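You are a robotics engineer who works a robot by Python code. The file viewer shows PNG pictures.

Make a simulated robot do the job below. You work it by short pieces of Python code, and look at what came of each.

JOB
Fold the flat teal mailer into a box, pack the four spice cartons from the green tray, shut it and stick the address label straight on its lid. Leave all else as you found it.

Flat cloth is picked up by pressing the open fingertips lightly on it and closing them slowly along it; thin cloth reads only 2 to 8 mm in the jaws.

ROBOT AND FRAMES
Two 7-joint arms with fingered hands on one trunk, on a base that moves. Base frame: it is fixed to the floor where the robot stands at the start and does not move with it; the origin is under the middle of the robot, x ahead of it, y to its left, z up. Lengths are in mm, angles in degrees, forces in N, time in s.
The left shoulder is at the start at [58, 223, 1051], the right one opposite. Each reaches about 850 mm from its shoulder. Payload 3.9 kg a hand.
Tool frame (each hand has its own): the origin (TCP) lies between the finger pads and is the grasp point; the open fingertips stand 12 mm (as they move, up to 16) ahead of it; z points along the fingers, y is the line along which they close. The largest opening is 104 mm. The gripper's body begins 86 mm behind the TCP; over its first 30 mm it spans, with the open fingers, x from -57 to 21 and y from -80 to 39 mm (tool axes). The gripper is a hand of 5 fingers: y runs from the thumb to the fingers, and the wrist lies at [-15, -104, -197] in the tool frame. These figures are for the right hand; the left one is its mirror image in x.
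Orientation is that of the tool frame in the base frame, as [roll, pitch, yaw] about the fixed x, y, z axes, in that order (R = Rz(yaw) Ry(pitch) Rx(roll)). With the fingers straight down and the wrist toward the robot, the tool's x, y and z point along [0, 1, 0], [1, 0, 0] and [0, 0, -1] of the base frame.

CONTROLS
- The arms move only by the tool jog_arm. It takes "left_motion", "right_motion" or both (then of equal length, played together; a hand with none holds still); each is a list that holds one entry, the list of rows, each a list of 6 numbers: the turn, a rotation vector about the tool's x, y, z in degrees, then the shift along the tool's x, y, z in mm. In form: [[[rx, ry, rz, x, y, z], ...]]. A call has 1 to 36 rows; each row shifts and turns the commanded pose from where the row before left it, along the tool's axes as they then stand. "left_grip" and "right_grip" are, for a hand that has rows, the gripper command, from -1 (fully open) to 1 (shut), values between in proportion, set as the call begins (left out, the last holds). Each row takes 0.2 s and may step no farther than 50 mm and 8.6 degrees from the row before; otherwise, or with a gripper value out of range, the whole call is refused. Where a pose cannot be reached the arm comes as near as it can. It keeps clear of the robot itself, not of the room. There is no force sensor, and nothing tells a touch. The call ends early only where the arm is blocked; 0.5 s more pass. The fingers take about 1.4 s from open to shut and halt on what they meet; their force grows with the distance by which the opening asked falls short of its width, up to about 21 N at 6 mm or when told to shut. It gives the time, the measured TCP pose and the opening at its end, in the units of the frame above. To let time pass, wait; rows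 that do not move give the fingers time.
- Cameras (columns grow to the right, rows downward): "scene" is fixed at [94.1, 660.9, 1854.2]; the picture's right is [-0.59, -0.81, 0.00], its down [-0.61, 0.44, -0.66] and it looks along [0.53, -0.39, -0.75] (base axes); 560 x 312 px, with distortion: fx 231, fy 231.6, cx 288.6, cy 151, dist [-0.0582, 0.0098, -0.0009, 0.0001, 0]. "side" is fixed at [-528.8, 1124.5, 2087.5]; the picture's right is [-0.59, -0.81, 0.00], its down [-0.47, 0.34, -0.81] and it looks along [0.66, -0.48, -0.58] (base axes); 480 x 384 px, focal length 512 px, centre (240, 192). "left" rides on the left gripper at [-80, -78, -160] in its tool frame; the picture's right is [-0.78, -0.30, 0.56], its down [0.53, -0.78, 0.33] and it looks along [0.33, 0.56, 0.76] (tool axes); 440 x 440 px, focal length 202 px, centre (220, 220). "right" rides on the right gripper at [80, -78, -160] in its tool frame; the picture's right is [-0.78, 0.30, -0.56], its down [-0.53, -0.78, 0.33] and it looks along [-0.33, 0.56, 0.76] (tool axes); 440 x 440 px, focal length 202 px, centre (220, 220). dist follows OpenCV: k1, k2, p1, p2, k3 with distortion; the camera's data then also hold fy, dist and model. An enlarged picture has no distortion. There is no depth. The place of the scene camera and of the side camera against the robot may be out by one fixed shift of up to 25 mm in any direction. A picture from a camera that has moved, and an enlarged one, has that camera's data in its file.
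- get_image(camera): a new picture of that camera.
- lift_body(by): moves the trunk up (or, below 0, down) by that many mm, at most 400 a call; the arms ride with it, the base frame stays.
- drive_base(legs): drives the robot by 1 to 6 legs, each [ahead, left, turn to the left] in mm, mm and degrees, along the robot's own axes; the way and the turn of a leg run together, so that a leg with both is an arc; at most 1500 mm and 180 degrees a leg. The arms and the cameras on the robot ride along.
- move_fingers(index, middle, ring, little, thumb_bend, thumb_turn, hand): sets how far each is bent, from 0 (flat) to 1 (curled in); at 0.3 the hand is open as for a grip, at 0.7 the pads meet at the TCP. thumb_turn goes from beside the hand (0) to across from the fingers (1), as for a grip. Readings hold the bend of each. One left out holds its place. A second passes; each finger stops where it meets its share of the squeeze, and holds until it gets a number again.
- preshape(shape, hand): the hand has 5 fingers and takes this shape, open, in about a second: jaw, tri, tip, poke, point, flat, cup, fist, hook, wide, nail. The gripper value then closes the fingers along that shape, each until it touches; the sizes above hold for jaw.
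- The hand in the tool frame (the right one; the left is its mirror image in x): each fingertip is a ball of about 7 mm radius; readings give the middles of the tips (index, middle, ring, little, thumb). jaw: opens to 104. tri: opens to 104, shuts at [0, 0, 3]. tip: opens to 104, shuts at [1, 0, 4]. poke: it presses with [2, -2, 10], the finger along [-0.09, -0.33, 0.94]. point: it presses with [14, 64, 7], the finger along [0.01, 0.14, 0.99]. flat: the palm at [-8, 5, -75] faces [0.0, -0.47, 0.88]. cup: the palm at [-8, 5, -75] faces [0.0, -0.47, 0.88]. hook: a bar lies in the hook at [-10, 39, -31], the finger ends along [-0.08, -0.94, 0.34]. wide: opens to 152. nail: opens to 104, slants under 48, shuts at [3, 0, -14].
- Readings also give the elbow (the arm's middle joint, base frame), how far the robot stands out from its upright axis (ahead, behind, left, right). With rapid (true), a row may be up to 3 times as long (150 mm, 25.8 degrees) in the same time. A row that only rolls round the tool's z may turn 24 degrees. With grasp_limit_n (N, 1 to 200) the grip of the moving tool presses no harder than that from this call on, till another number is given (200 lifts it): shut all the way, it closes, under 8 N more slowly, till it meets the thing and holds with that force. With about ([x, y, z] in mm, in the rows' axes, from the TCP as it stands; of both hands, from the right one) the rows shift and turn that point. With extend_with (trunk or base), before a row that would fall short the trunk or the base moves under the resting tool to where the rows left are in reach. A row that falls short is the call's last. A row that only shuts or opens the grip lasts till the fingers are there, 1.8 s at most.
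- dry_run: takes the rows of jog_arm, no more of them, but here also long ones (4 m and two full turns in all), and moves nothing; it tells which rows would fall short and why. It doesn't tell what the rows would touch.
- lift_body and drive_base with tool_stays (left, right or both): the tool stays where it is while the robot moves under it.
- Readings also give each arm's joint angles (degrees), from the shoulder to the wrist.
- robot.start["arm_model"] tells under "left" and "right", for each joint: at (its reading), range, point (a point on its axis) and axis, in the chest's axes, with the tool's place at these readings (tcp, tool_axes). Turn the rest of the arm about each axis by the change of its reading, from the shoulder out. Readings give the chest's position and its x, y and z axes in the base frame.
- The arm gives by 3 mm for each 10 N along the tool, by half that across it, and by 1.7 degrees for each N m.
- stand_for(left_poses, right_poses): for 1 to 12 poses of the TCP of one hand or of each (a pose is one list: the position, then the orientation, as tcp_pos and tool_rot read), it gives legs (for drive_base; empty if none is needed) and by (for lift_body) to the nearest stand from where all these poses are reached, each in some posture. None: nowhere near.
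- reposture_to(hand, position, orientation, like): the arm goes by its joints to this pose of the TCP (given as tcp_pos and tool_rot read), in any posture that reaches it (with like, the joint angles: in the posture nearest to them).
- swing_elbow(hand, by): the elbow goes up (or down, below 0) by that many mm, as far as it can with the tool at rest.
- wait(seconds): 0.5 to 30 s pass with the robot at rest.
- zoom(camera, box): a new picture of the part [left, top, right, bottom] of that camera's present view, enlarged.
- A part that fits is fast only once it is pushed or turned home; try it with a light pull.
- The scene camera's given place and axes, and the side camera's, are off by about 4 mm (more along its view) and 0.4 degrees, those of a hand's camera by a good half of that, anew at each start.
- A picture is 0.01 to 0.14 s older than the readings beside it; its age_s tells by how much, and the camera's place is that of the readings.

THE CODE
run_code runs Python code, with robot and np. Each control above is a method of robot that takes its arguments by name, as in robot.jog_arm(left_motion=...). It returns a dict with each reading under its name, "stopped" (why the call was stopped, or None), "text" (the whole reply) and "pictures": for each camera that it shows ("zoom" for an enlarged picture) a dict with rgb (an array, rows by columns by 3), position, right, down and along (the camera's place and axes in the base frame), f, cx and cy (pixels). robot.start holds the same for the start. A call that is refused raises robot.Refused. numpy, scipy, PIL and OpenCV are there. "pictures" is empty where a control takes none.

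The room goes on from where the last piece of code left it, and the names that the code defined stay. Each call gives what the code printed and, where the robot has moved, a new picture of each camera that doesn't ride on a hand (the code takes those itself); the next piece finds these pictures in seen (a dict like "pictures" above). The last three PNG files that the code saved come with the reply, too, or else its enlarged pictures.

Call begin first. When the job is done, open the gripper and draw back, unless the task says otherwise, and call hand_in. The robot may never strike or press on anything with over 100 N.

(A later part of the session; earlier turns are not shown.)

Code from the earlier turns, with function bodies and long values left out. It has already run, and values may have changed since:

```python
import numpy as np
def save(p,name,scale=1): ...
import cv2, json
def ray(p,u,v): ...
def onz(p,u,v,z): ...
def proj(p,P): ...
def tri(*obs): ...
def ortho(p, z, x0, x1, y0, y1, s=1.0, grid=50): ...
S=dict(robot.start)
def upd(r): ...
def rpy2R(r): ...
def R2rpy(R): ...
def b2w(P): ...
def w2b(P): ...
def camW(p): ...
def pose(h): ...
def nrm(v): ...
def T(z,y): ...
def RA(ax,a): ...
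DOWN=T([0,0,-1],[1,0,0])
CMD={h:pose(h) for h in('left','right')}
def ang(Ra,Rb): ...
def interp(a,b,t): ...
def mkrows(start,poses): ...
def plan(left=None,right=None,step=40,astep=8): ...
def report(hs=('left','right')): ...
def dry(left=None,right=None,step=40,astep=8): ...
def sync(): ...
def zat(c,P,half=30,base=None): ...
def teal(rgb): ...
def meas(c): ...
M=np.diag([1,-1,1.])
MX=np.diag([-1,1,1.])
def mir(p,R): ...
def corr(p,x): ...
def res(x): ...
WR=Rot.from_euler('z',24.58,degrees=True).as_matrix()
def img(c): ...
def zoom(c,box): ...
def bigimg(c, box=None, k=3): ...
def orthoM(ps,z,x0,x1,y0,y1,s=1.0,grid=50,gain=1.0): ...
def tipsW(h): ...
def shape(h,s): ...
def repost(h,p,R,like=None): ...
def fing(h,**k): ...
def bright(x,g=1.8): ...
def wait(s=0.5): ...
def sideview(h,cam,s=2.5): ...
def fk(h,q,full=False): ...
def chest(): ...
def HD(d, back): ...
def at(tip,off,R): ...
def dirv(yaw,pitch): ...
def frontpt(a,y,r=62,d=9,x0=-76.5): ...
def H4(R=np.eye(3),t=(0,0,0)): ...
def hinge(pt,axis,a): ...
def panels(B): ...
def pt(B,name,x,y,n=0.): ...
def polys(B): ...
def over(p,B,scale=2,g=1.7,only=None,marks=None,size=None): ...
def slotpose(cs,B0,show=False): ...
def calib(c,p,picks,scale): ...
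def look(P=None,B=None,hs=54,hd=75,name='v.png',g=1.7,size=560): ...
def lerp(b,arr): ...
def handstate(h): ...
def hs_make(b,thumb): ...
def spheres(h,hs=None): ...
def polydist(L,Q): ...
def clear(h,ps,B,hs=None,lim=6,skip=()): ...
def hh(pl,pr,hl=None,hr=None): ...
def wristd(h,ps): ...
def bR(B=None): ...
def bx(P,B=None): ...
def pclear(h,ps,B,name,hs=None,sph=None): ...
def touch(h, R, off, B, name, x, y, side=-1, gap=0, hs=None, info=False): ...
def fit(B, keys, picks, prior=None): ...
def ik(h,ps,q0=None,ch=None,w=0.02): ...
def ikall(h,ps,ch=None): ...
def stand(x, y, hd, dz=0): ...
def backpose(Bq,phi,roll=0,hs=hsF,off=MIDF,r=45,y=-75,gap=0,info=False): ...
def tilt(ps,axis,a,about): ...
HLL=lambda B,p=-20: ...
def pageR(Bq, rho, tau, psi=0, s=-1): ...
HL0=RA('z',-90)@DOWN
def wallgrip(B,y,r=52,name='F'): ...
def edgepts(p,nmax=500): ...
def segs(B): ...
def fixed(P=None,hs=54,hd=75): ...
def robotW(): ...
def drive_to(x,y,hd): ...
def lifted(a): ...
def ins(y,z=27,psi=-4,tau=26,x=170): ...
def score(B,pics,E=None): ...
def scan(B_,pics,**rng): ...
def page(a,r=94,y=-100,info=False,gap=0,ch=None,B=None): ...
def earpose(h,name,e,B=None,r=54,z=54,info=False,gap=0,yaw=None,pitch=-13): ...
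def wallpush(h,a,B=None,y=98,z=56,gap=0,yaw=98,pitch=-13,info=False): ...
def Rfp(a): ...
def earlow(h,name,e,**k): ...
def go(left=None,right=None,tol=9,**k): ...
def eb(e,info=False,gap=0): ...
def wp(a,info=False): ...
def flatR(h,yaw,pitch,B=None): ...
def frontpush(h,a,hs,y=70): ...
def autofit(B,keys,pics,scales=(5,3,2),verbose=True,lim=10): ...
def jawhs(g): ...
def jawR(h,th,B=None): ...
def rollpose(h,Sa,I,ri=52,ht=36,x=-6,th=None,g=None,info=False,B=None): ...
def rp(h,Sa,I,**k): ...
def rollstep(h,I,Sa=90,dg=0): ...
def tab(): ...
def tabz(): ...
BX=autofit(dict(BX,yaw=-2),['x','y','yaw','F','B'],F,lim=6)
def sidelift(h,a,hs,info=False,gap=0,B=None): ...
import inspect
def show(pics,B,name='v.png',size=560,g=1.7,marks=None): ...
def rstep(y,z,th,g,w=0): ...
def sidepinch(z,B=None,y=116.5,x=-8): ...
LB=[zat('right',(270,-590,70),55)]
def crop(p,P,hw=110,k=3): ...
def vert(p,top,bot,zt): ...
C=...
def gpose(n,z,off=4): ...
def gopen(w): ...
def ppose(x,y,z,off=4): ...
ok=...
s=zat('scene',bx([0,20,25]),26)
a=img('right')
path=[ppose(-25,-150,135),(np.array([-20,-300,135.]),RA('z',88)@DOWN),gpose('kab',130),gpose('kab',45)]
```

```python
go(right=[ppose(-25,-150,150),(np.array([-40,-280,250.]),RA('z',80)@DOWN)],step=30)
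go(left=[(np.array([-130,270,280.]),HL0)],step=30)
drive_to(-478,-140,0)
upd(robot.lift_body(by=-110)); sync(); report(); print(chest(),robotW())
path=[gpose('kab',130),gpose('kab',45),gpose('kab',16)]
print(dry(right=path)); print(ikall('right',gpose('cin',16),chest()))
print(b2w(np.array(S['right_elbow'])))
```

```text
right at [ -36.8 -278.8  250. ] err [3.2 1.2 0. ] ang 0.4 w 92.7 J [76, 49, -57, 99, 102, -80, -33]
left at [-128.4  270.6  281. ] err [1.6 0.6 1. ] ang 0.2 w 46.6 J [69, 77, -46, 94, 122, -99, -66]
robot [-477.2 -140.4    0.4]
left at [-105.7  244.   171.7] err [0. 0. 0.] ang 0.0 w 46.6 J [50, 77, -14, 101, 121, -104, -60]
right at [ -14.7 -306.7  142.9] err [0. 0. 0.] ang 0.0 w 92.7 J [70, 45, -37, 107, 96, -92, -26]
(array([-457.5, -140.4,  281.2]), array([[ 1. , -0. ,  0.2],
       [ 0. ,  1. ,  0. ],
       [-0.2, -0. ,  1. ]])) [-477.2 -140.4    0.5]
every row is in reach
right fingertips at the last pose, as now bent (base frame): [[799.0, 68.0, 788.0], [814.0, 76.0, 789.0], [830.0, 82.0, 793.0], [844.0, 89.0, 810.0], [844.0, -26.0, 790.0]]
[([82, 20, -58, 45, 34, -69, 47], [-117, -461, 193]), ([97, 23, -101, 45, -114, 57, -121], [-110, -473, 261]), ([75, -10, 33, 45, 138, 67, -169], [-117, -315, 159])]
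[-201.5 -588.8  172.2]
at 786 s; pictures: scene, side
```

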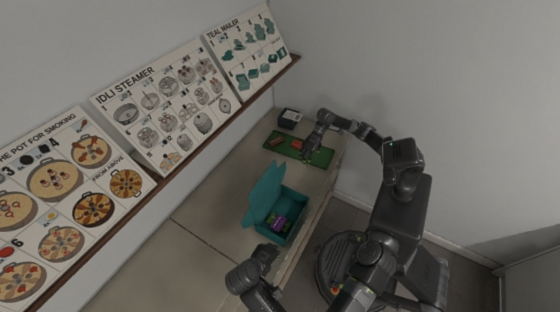

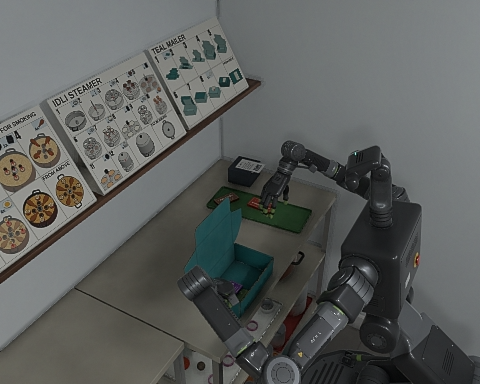

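```python
C['kab']['c']=(124,-450.5)
go(right=[gpose('kab',130),gpose('kab',42)],step=25,astep=8,rg=gopen(72))
t=tipsW('right'); print(t); mk=[np.r_[q[:2],19] for q in t]
b=zat('right',(125,-453,20),80); s=zat('scene',(125,-453,20),14)
save(np.hstack([over(b,None,size=624,marks=mk),over(s,None,size=624,marks=mk)]),'v.png')
save(bright(ortho(b,19.5,50,200,-530,-390,s=4,grid=10),1.5),'w.png')
```

```text
right at [ 121.3 -450.3   39.6] err [ 1.3  0.  -2.4] ang 0.2 w 72.6 J [75, 37, -40, 52, 90, -98, -78]
[[ 117.  -407.3   35.8]
 [ 134.8 -407.7   35.4]
 [ 151.5 -407.8   39.7]
 [ 166.7 -407.4   52.8]
 [ 118.7 -493.6   36.3]]
at 789 s; pictures: scene, side, v.png, w.png
```

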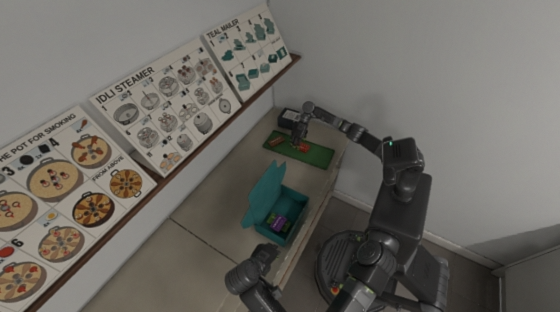

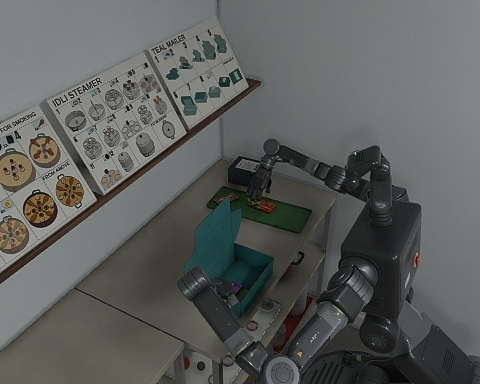

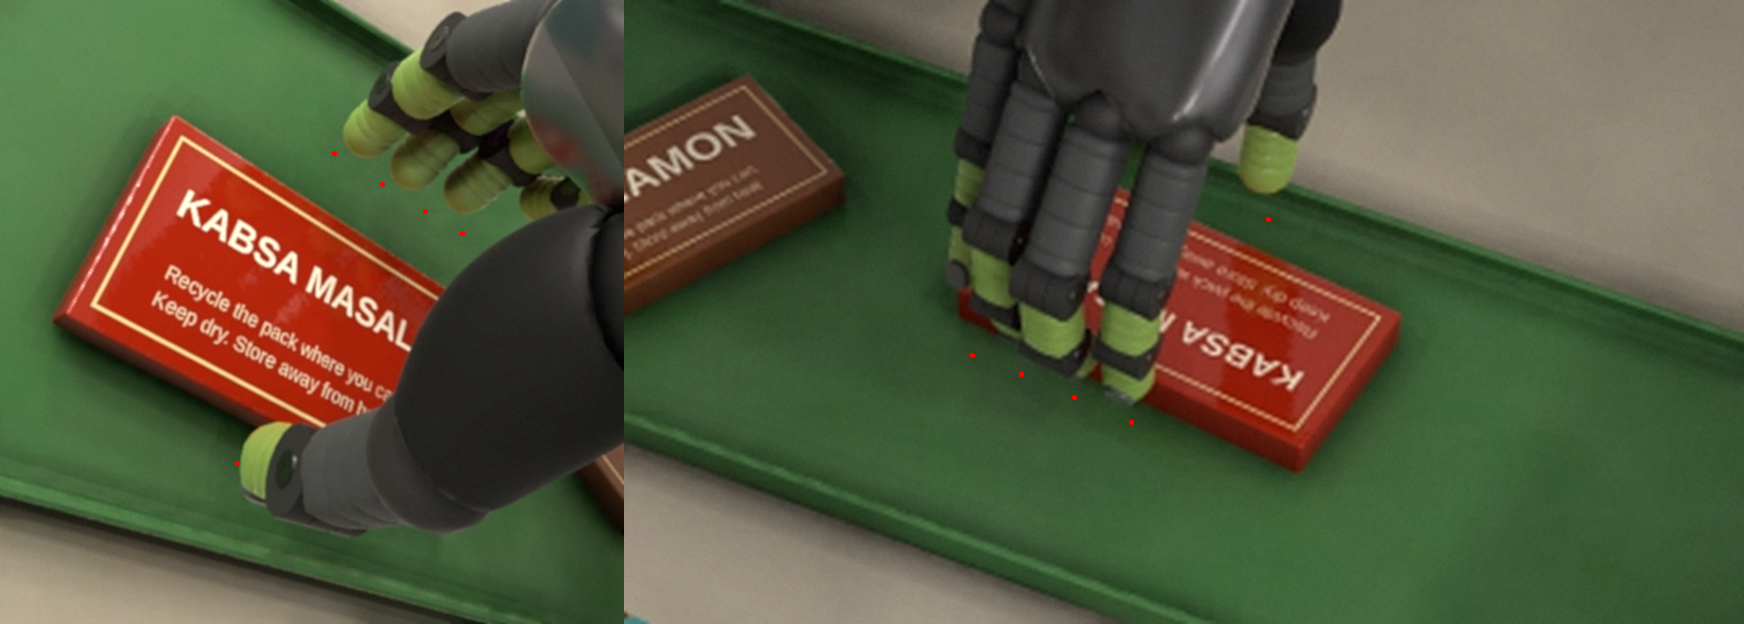

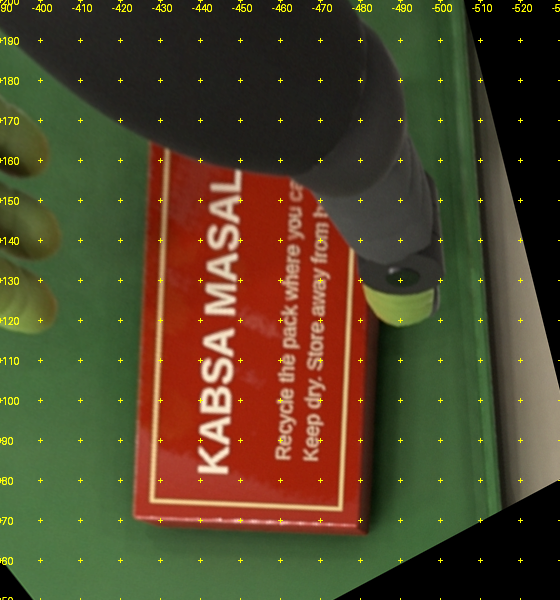

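```python
go(right=[gpose('kab',24)],step=8)
e=pose('right')[0]-CMD['right'][0]; zc=16-min(e[2],0.5)
go(right=[gpose('kab',zc)],step=5); print(tipsW('right'))
go(right=[CMD['right']],rg=1,grasp_limit_n=9); wait(0.5); report(['right']); print(tipsW('right'))
go(right=[gpose('kab',52)],step=8)
a=zat('right',(125,-453,50),85); s=zat('scene',(125,-453,40),14)
save(np.hstack([cv2.resize(bright(a['rgb'],1.5),(624,624)),cv2.resize(bright(s['rgb'],1.5),None,fx=2,fy=2)]),'v.png')
```

```text
right at [ 121.7 -449.1   20.2] err [ 1.7  1.3 -3.8] ang 0.2 w 72.6 J [74, 37, -40, 52, 90, -96, -80]
right at [ 122.  -451.3   16.5] err [ 2.  -1.  -3.3] ang 0.3 w 72.6 J [73, 37, -40, 51, 90, -96, -80]
[[ 117.7 -408.3   12.7]
 [ 135.5 -408.7   12.3]
 [ 152.2 -408.8   16.6]
 [ 167.4 -408.5   29.7]
 [ 119.2 -494.5   13.2]]
right at [ 122.3 -451.2   16.5] err [ 2.3 -0.9 -3.3] ang 0.3 w 51.8 J [73, 37, -40, 51, 90, -96, -80]
right at [ 122.1 -451.2   16.5] err [ 2.1 -0.9 -3.3] ang 0.3 w 51.5 J [73, 37, -40, 51, 90, -96, -80]
[[ 117.7 -418.4   12.3]
 [ 134.1 -419.5   11.7]
 [ 152.4 -420.2   15.6]
 [ 166.8 -424.2   28.9]
 [ 120.7 -486.6   13.1]]
right at [ 121.9 -451.7   48.3] err [ 1.9 -1.4 -3.7] ang 0.3 w 51.6 J [76, 37, -39, 53, 90, -99, -78]
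at 794 s; pictures: scene, side, v.png
```

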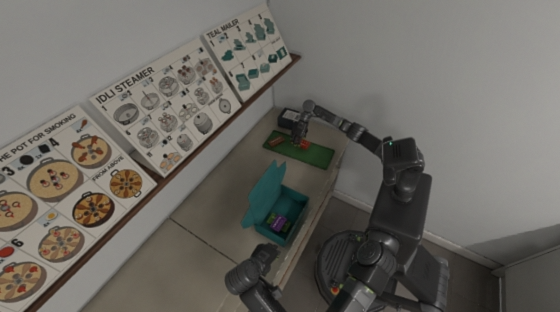

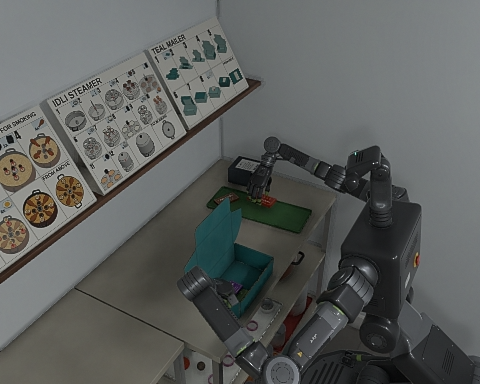

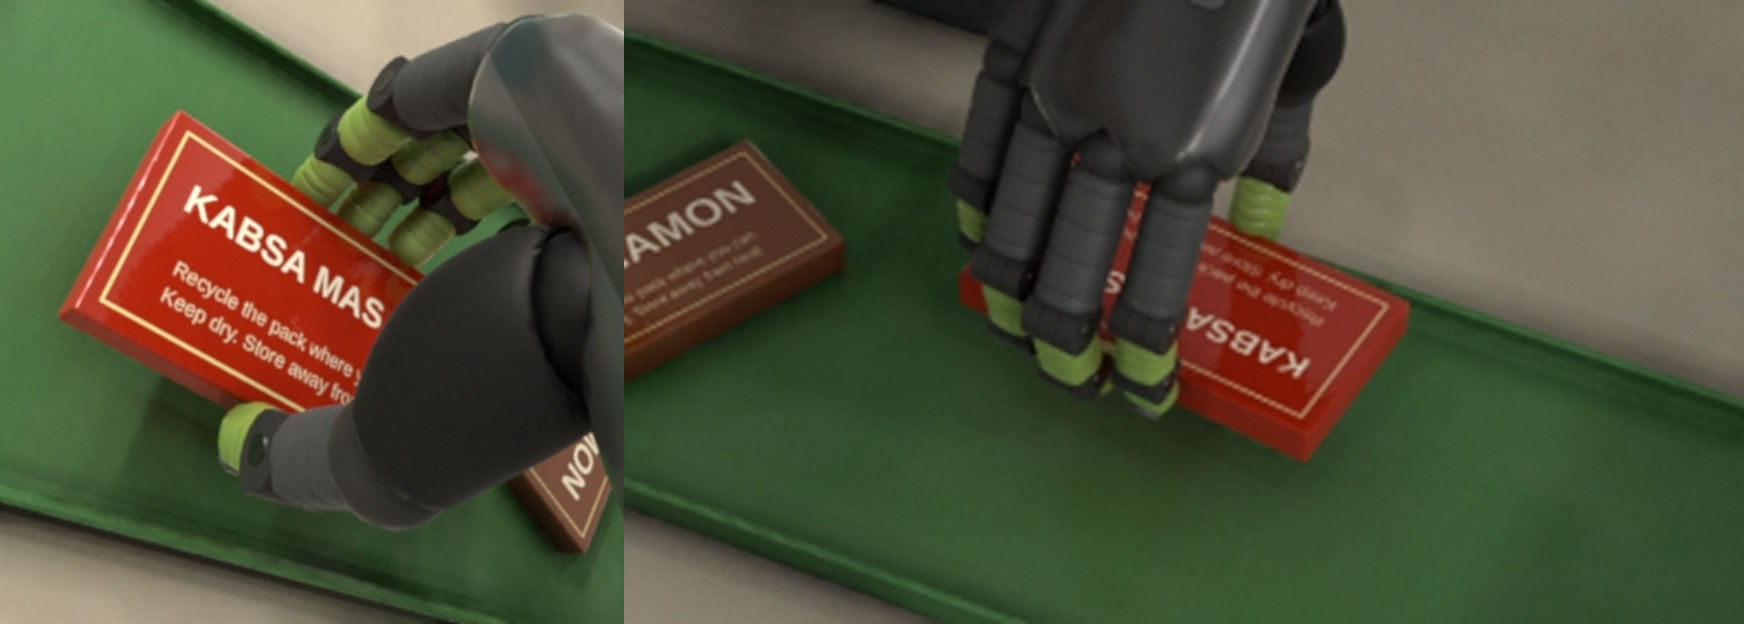

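```python
path=[gpose('kab',135),(np.array([-35,-320,140.]),RA('z',88)@DOWN),ppose(-25,-150,140),ppose(-10,-49,135),ppose(0,-49,95),ppose(1,-49,32)]
print(dry(right=path))
ok=go(right=path[:2],step=25,astep=7)
if ok: ok=go(right=path[2:],step=22,astep=7)
e0=(pose('right')[0]-CMD['right'][0])[2]
go(right=[ppose(1,-49,15-e0)],step=5)
a=zat('right',bx([0,-49,15]),80); s=zat('scene',bx([0,-10,25]),26)
save(np.hstack([cv2.resize(bright(a['rgb'],1.5),(624,624)),cv2.resize(bright(s['rgb'],1.5),None,fx=2,fy=2)]),'v.png')
```

```text
every row is in reach
right fingertips at the last pose, as now bent (base frame): [[515.0, 360.0, 805.0], [530.0, 367.0, 805.0], [546.0, 374.0, 809.0], [561.0, 377.0, 821.0], [549.0, 301.0, 806.0]]
right at [ -33.8 -317.   135.4] err [ 1.2  3.  -4.6] ang 0.2 w 51.1 J [67, 46, -34, 108, 100, -95, -33]
right at [-13.5 -51.5  29.5] err [ 1.4 -0.8 -2.5] ang 0.2 w 51.1 J [69, 11, -59, 92, 74, -78, -23]
right at [-13.1 -49.7  16.9] err [ 1.8  1.  -0.6] ang 0.3 w 51.1 J [68, 11, -59, 91, 73, -77, -24]
at 802 s; pictures: scene, side, v.png
```

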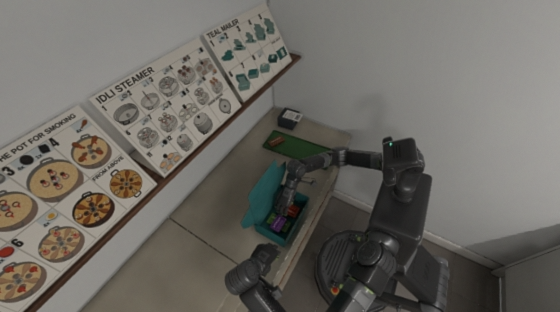

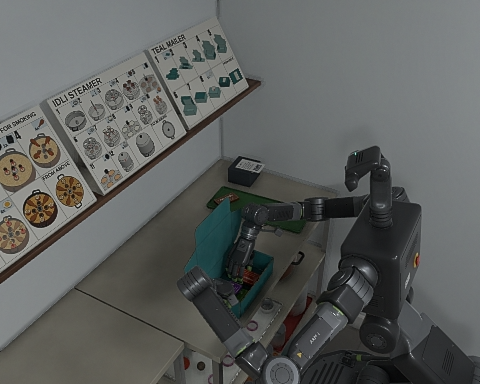

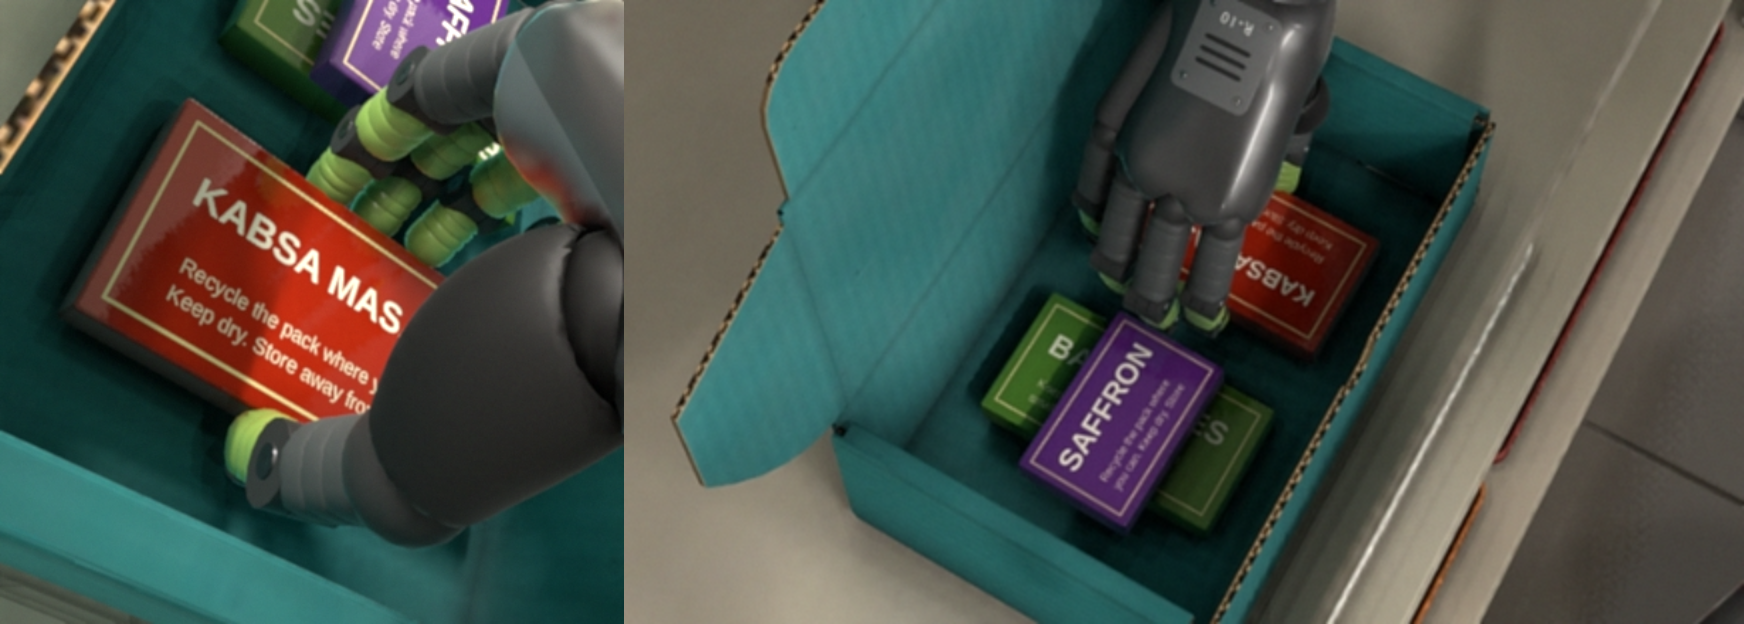

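```python
go(right=[CMD['right']],rg=gopen(68))
go(right=[ppose(0,-49,70),ppose(-15,-52,135)],step=15)
path=[ppose(-25,-170,140),(np.array([0,-310,140.]),RA('z',50)@DOWN),(np.array([160,-400,130.]),RA('z',-10)@DOWN),gpose('cin',110),gpose('cin',45)]
print(dry(right=path))
go(right=path[:2],step=30,astep=8,rg=gopen(70))
go(right=path[2:],step=25,astep=8)
t=tipsW('right'); print(t); mk=[np.r_[q[:2],19] for q in t]
b=zat('right',(274,-415,20),80); s=zat('scene',(274,-415,20),14)
save(np.hstack([over(b,None,size=624,marks=mk),over(s,None,size=624,marks=mk)]),'v.png')
LB.append(zat('right',(270,-590,70),70))
```

```text
right at [-13.8 -51.   17.8] err [ 1.1 -0.3  0.3] ang 0.2 w 67.8 J [68, 11, -59, 91, 73, -77, -24]
right at [-30.2 -53.3 133.7] err [ 0.7  0.4 -1.3] ang 0.2 w 68.1 J [79, 10, -53, 95, 80, -87, -14]
every row is in reach
right fingertips at the last pose, as now bent (base frame): [[989.0, 130.0, 819.0], [988.0, 113.0, 819.0], [988.0, 97.0, 822.0], [989.0, 82.0, 835.0], [906.0, 125.0, 820.0]]
right at [   0.2 -312.   138.3] err [ 0.2 -2.  -1.7] ang 0.2 w 69.6 J [68, 48, -37, 116, 79, -86, 5]
right at [ 275.6 -411.    43.4] err [ 0.1  0.4 -1.6] ang 0.4 w 69.7 J [82, 20, -50, 47, 29, -74, 44]
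[[ 315.5 -422.8   39.4]
 [ 308.  -439.    39. ]
 [ 302.4 -453.7   42. ]
 [ 296.4 -468.6   56.3]
 [ 236.8 -393.    41.2]]
at 812 s; pictures: scene, side, v.png
```

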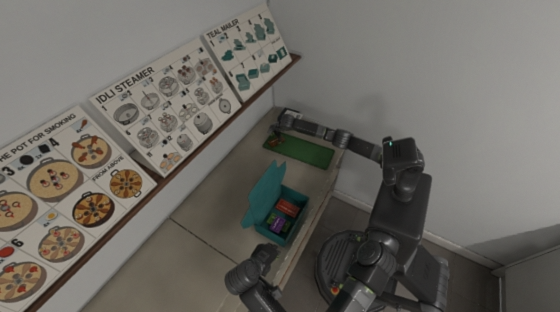

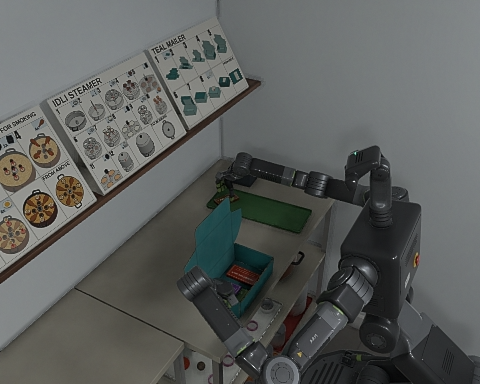

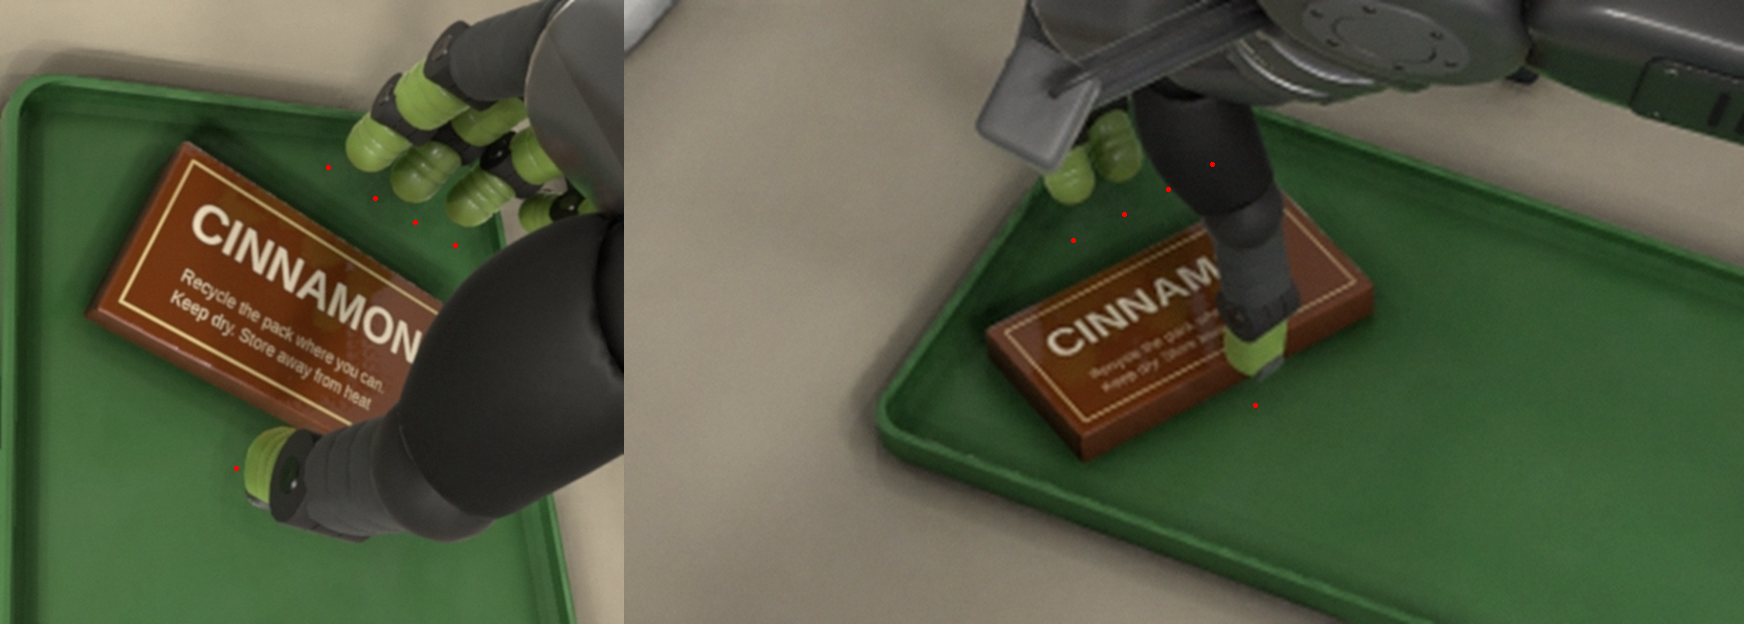

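```python
C['cin']['c']=(271.3,-414)
go(right=[gpose('cin',26)],step=8,rg=gopen(66))
e=pose('right')[0]-CMD['right'][0]; zc=16.3-min(e[2],0.5)
go(right=[gpose('cin',zc)],step=5); print(tipsW('right'))
go(right=[CMD['right']],rg=1,grasp_limit_n=9); wait(0.5); report(['right']); print(tipsW('right'))
go(right=[gpose('cin',52)],step=8)
a=zat('right',(274,-415,50),85); s=zat('scene',(274,-415,40),14)
save(np.hstack([cv2.resize(bright(a['rgb'],1.5),(624,624)),cv2.resize(bright(s['rgb'],1.5),None,fx=2,fy=2)]),'v.png')
```

```text
right at [ 273.1 -409.9   23.8] err [ 0.1  0.5 -2.2] ang 0.4 w 66.3 J [80, 20, -50, 48, 28, -73, 45]
right at [ 272.9 -411.3   16.7] err [-0.1 -1.  -1.8] ang 0.4 w 66.4 J [79, 20, -50, 48, 28, -72, 45]
[[ 311.4 -422.4   12.5]
 [ 304.5 -438.3   12.2]
 [ 298.3 -453.6   15.8]
 [ 292.8 -468.7   28.8]
 [ 235.8 -392.7   13.7]]
right at [ 272.8 -411.4   16.5] err [-0.1 -1.  -2. ] ang 0.4 w 45.4 J [79, 20, -50, 48, 28, -72, 45]
right at [ 272.7 -411.6   16.3] err [-0.3 -1.2 -2.2] ang 0.4 w 44.0 J [79, 20, -50, 47, 28, -72, 45]
[[ 301.4 -418.3   12.1]
 [ 294.4 -434.3   12.5]
 [ 286.2 -449.1   15.9]
 [ 276.2 -461.3   28.5]
 [ 244.2 -397.5   13.5]]
right at [ 273.5 -411.    50.9] err [ 0.5 -0.6 -1.1] ang 0.4 w 43.6 J [82, 20, -51, 49, 30, -76, 45]
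at 817 s; pictures: scene, side, v.png
```

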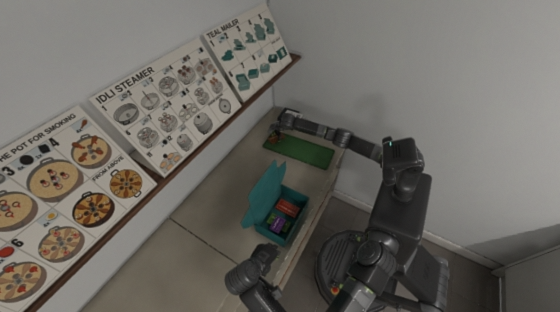

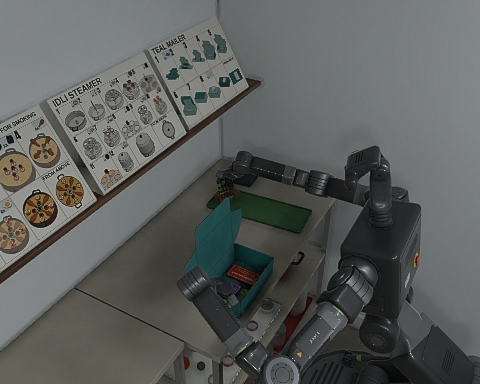

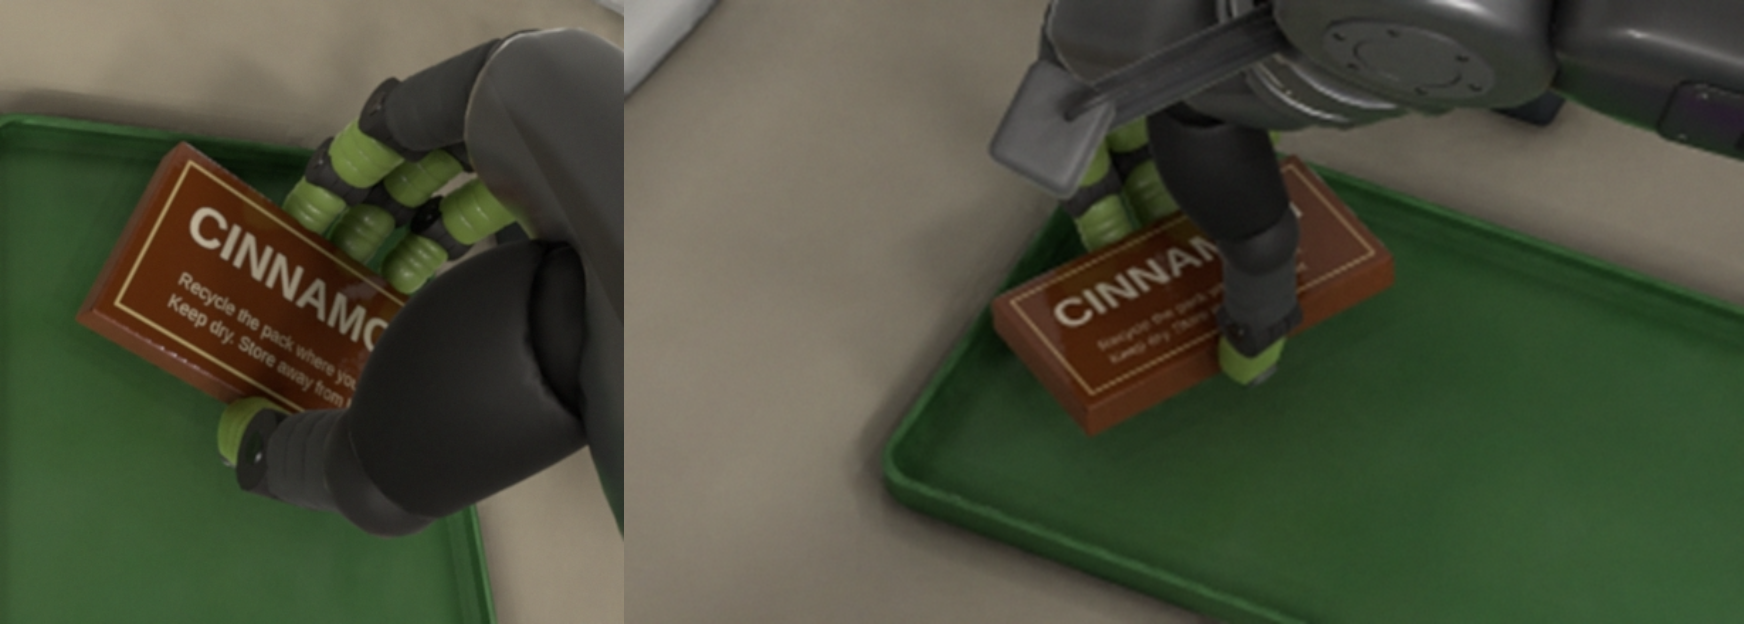

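```python
path=[gpose('cin',120),(np.array([140,-400,135.]),RA('z',-10)@DOWN),(np.array([-25,-310,140.]),RA('z',55)@DOWN),ppose(-25,-150,140),ppose(-10,-50,135),ppose(0,-50,95),ppose(3,-50,46)]
print(dry(right=path))
ok=go(right=path[:3],step=25,astep=7)
if ok: ok=go(right=path[3:],step=22,astep=7)
e0=(pose('right')[0]-CMD['right'][0])[2]
for z in (35,32.5,30.5,28.5):
    go(right=[ppose(3,-50,z-e0)],step=5,quiet=True); e=pose('right')[0]-CMD['right'][0]; print(z,e,S['right_grip_width'],tipsW('right')[:,2])
    if e[2]-e0>1.5: break
a=zat('right',bx([0,-49,30]),80); s=zat('scene',bx([0,-10,25]),26)
save(np.hstack([cv2.resize(bright(a['rgb'],1.5),(624,624)),cv2.resize(bright(s['rgb'],1.5),None,fx=2,fy=2)]),'v.png')
```

```text
every row is in reach
right fingertips at the last pose, as now bent (base frame): [[519.0, 356.0, 820.0], [534.0, 364.0, 820.0], [550.0, 370.0, 823.0], [566.0, 372.0, 836.0], [550.0, 304.0, 821.0]]
right at [ -24.8 -310.5  137.5] err [ 0.2 -0.5 -2.5] ang 0.2 w 42.8 J [66, 50, -35, 119, 82, -87, 2]
right at [-11.4 -52.3  43.8] err [ 1.5 -0.6 -2.2] ang 0.4 w 42.8 J [71, 11, -58, 92, 74, -79, -22]
35 [ 0.5 -0.7 -1.5] 43.4 [32.6 31.8 36.  48.2 32.1]
32.5 [ 1.7 -0.1 -2.1] 43.4 [29.5 28.7 32.9 45.  29. ]
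30.5 [-0.   1.2 -0.6] 43.4 [29.  28.2 32.5 44.5 28.9]
at 828 s; pictures: scene, side, v.png
```

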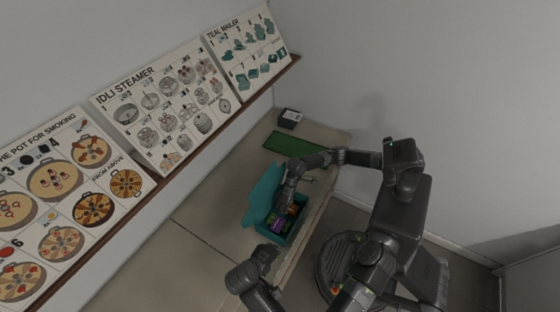

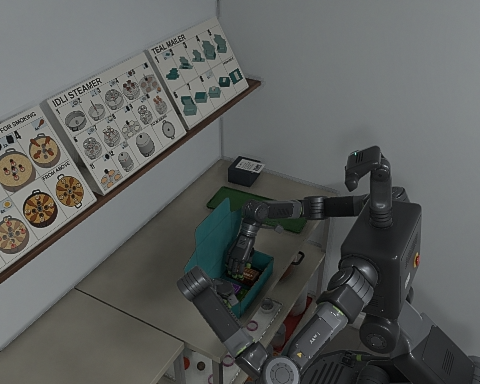

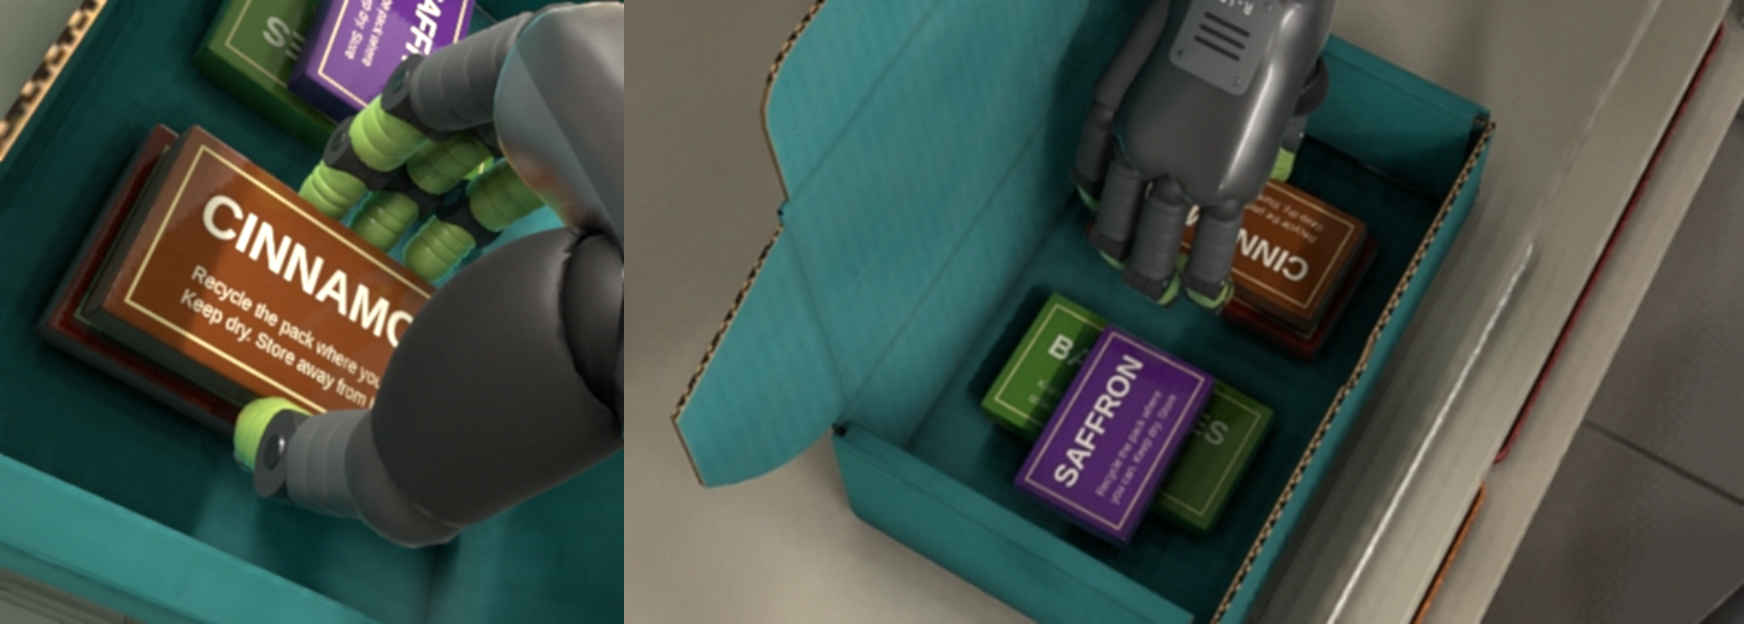

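```python
go(right=[CMD['right']],rg=gopen(64))
go(right=[ppose(0,-52,75),ppose(-15,-55,140),ppose(-60,-200,160)],step=20)
pics=fixed(); BX.update(autofit(BX,['x','y','yaw','F','B'],pics)); show(pics,BX)
s=zat('scene',bx([0,0,25]),26)
save(np.hstack([bright(ortho(s,z,-110,90,-130,130,s=3,grid=20),1.6) for z in (18,33)]),'w.png')
```

```text
right at [-13.  -50.4  32.4] err [-0.1  1.3 -0.3] ang 0.4 w 62.9 J [69, 11, -58, 92, 73, -78, -23]
right at [ -74.9 -200.9  158.3] err [ 1.   0.8 -1.7] ang 0.5 w 62.9 J [74, 32, -42, 116, 93, -93, -14]
{'x': -21.9, 'y': 0.0, 'yaw': 0.8, 'F': 90.8, 'B': 86.4} median 1.32 inl 0.61
at 832 s; pictures: scene, side, v.png, w.png
```

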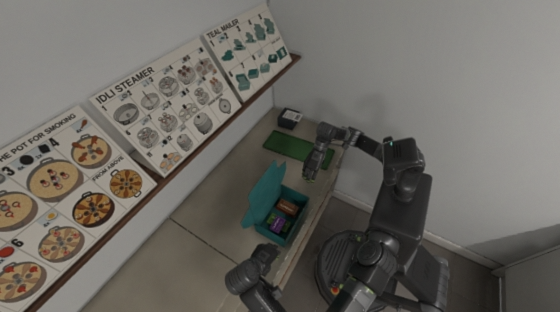

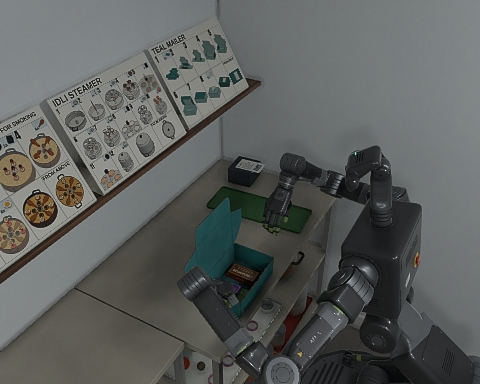

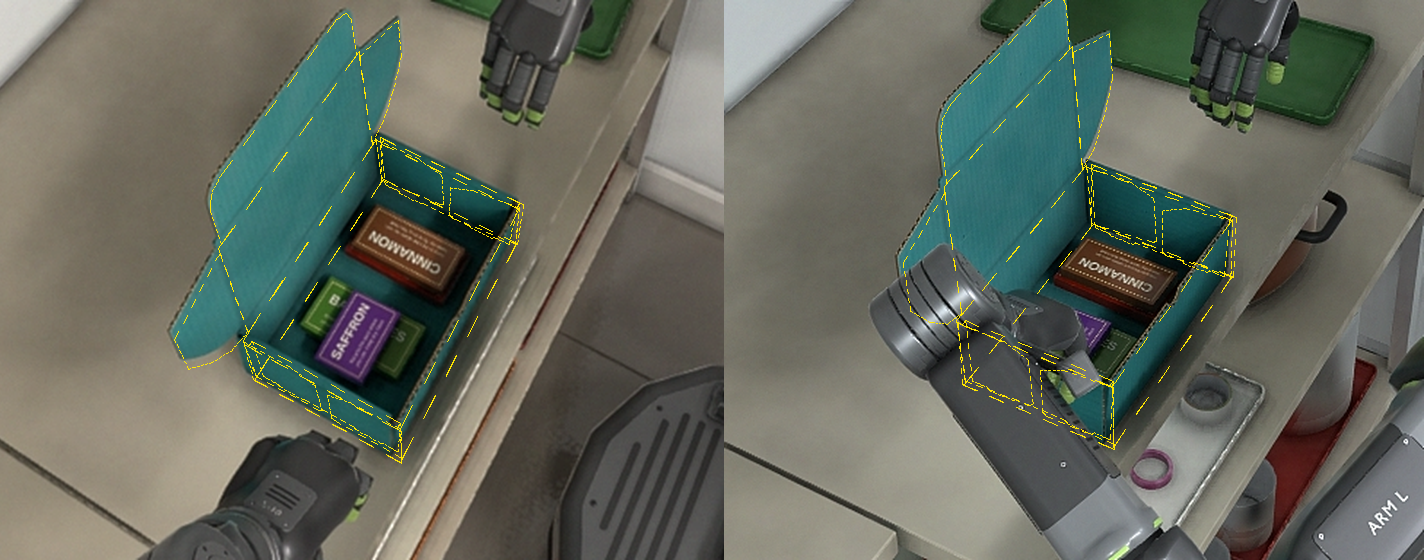

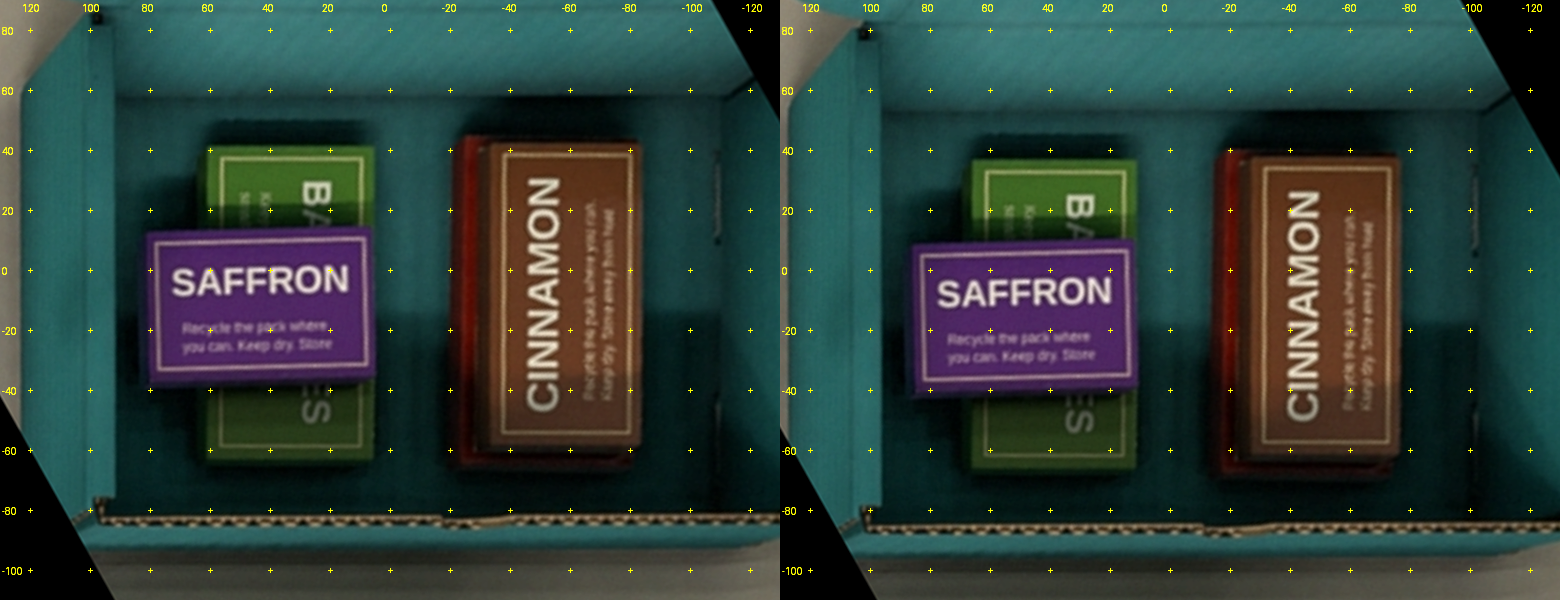

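```python
_edge0=edgepts
from scipy.spatial import Delaunay
def edgepts(p):
    P=_edge0(p); keep=np.ones(len(P),bool)
    for (x0,x1,y0,y1) in ((-58,62,4,92),(-58,62,-84,-14)):
        Q=np.array([bx([x,y,z]) for x in (x0,x1) for y in (y0,y1) for z in (0,38)]); uv=proj(p,Q)
        if (uv[:,0]>-9e3).all(): keep&=Delaunay(uv).find_simplex(P)<0
    return P[keep]
BX.update(x=-11.9,y=-1.7,yaw=0,F=86.2,B=88.6)
BX.update(autofit(BX,['x','y','yaw','F','B'],pics)); show(pics,BX)
```

```text
{'x': -10.9, 'y': -1.5, 'yaw': -0.2, 'F': 86.5, 'B': 88.9} median 0.56 inl 0.94
at 832 s; pictures: v.png
```

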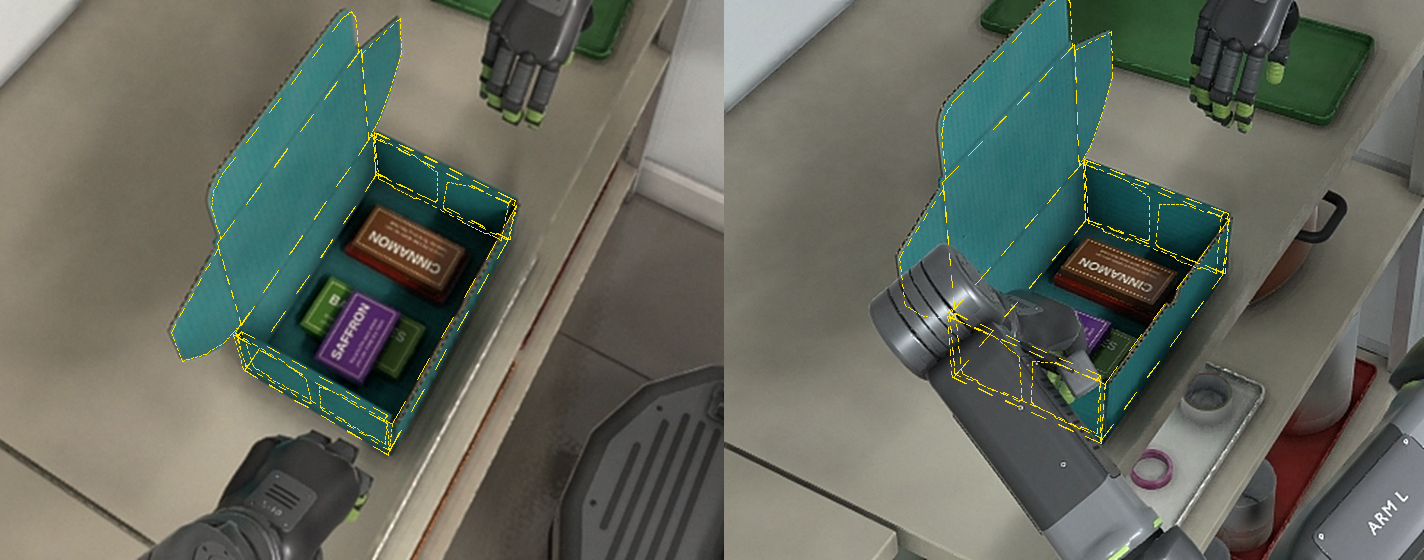

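```python
def azR(h,psi,B=None,pitch=0):
    z=dirv(psi,0); R=T(z,[np.sin(np.radians(psi)),-np.cos(np.radians(psi)),0])
    return bR(B)@(R if h=='right' else M@R@MX)
def dustpose(h,phi,psi,r=52,s=103,B=None):
    n='L' if h=='left' else 'R'; sg=1 if h=='left' else -1
    Bq=dict(B or BX); Bq['d'+n]=phi
    R=azR(h,psi,Bq)
    return (pt(Bq,'d'+n,154+s,sg*(109.5+r))-R@[0,0,3.5],R)
print(dirv(90,0),azR('right',90))
PH=[(0,88),(4,76),(10,65),(20,55),(35,44),(50,35),(65,28),(80,23),(92,20)]
for sx,dz in((-540,0),(-520,0),(-540,-60)):
    ch=stand(sx,-2,0,dz); print(sx,dz)
    for phi,psi in (PH[0],PH[3],PH[6],PH[8]):
        print('  ',phi,ikall('right',dustpose('right',phi,psi),ch)[:2])
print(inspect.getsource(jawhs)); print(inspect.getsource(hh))
for phi,psi in PH:
    Bq=dict(BX,dR=phi,dL=phi); print(phi,clear('right',dustpose('right',phi,psi),Bq,jawhs(1),lim=5),hh(dustpose('left',phi,psi),dustpose('right',phi,psi)))
```

```text
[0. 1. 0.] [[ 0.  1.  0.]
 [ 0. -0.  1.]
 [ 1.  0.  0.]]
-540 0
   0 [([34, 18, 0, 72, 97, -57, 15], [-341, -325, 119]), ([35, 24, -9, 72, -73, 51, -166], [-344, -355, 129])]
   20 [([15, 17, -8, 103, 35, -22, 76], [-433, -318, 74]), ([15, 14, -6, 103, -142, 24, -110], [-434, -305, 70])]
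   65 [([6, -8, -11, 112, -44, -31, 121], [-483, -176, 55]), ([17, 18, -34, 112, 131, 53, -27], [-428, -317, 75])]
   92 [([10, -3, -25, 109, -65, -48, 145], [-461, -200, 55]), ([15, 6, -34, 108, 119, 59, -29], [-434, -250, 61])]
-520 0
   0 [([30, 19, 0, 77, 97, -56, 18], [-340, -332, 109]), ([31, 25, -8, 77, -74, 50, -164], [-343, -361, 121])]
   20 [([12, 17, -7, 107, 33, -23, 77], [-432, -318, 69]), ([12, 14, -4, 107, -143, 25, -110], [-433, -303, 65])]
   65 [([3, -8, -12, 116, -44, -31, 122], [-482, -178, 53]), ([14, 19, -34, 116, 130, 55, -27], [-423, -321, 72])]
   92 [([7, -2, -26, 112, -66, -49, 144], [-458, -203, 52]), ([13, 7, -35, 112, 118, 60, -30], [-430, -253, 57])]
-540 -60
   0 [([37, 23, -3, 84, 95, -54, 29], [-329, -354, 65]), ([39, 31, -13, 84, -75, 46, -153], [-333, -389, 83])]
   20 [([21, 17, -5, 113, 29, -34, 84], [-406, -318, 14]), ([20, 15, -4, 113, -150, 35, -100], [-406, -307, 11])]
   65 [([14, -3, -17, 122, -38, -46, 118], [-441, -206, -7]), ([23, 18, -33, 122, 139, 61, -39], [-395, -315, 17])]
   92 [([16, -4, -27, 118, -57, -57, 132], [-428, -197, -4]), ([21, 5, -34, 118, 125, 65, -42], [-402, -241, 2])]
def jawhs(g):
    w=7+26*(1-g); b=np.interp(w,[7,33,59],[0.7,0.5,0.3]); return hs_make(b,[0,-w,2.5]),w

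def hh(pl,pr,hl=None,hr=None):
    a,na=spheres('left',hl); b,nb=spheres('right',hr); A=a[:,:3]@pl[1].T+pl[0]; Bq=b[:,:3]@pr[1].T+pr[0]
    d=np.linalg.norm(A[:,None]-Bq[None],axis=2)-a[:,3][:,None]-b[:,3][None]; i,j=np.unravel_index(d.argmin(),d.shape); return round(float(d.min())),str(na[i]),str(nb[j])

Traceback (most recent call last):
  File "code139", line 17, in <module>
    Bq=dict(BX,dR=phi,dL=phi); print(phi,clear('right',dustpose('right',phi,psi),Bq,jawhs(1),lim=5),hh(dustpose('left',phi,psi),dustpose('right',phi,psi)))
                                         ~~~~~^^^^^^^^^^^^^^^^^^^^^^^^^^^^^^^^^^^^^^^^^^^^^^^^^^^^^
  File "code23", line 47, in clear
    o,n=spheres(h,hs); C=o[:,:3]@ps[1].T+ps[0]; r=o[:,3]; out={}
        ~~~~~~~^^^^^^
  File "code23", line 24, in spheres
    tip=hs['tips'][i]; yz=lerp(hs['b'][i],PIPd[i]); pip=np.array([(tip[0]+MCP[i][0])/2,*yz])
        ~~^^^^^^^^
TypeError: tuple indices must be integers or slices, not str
at 832 s; pictures: none, as the robot has not moved
```

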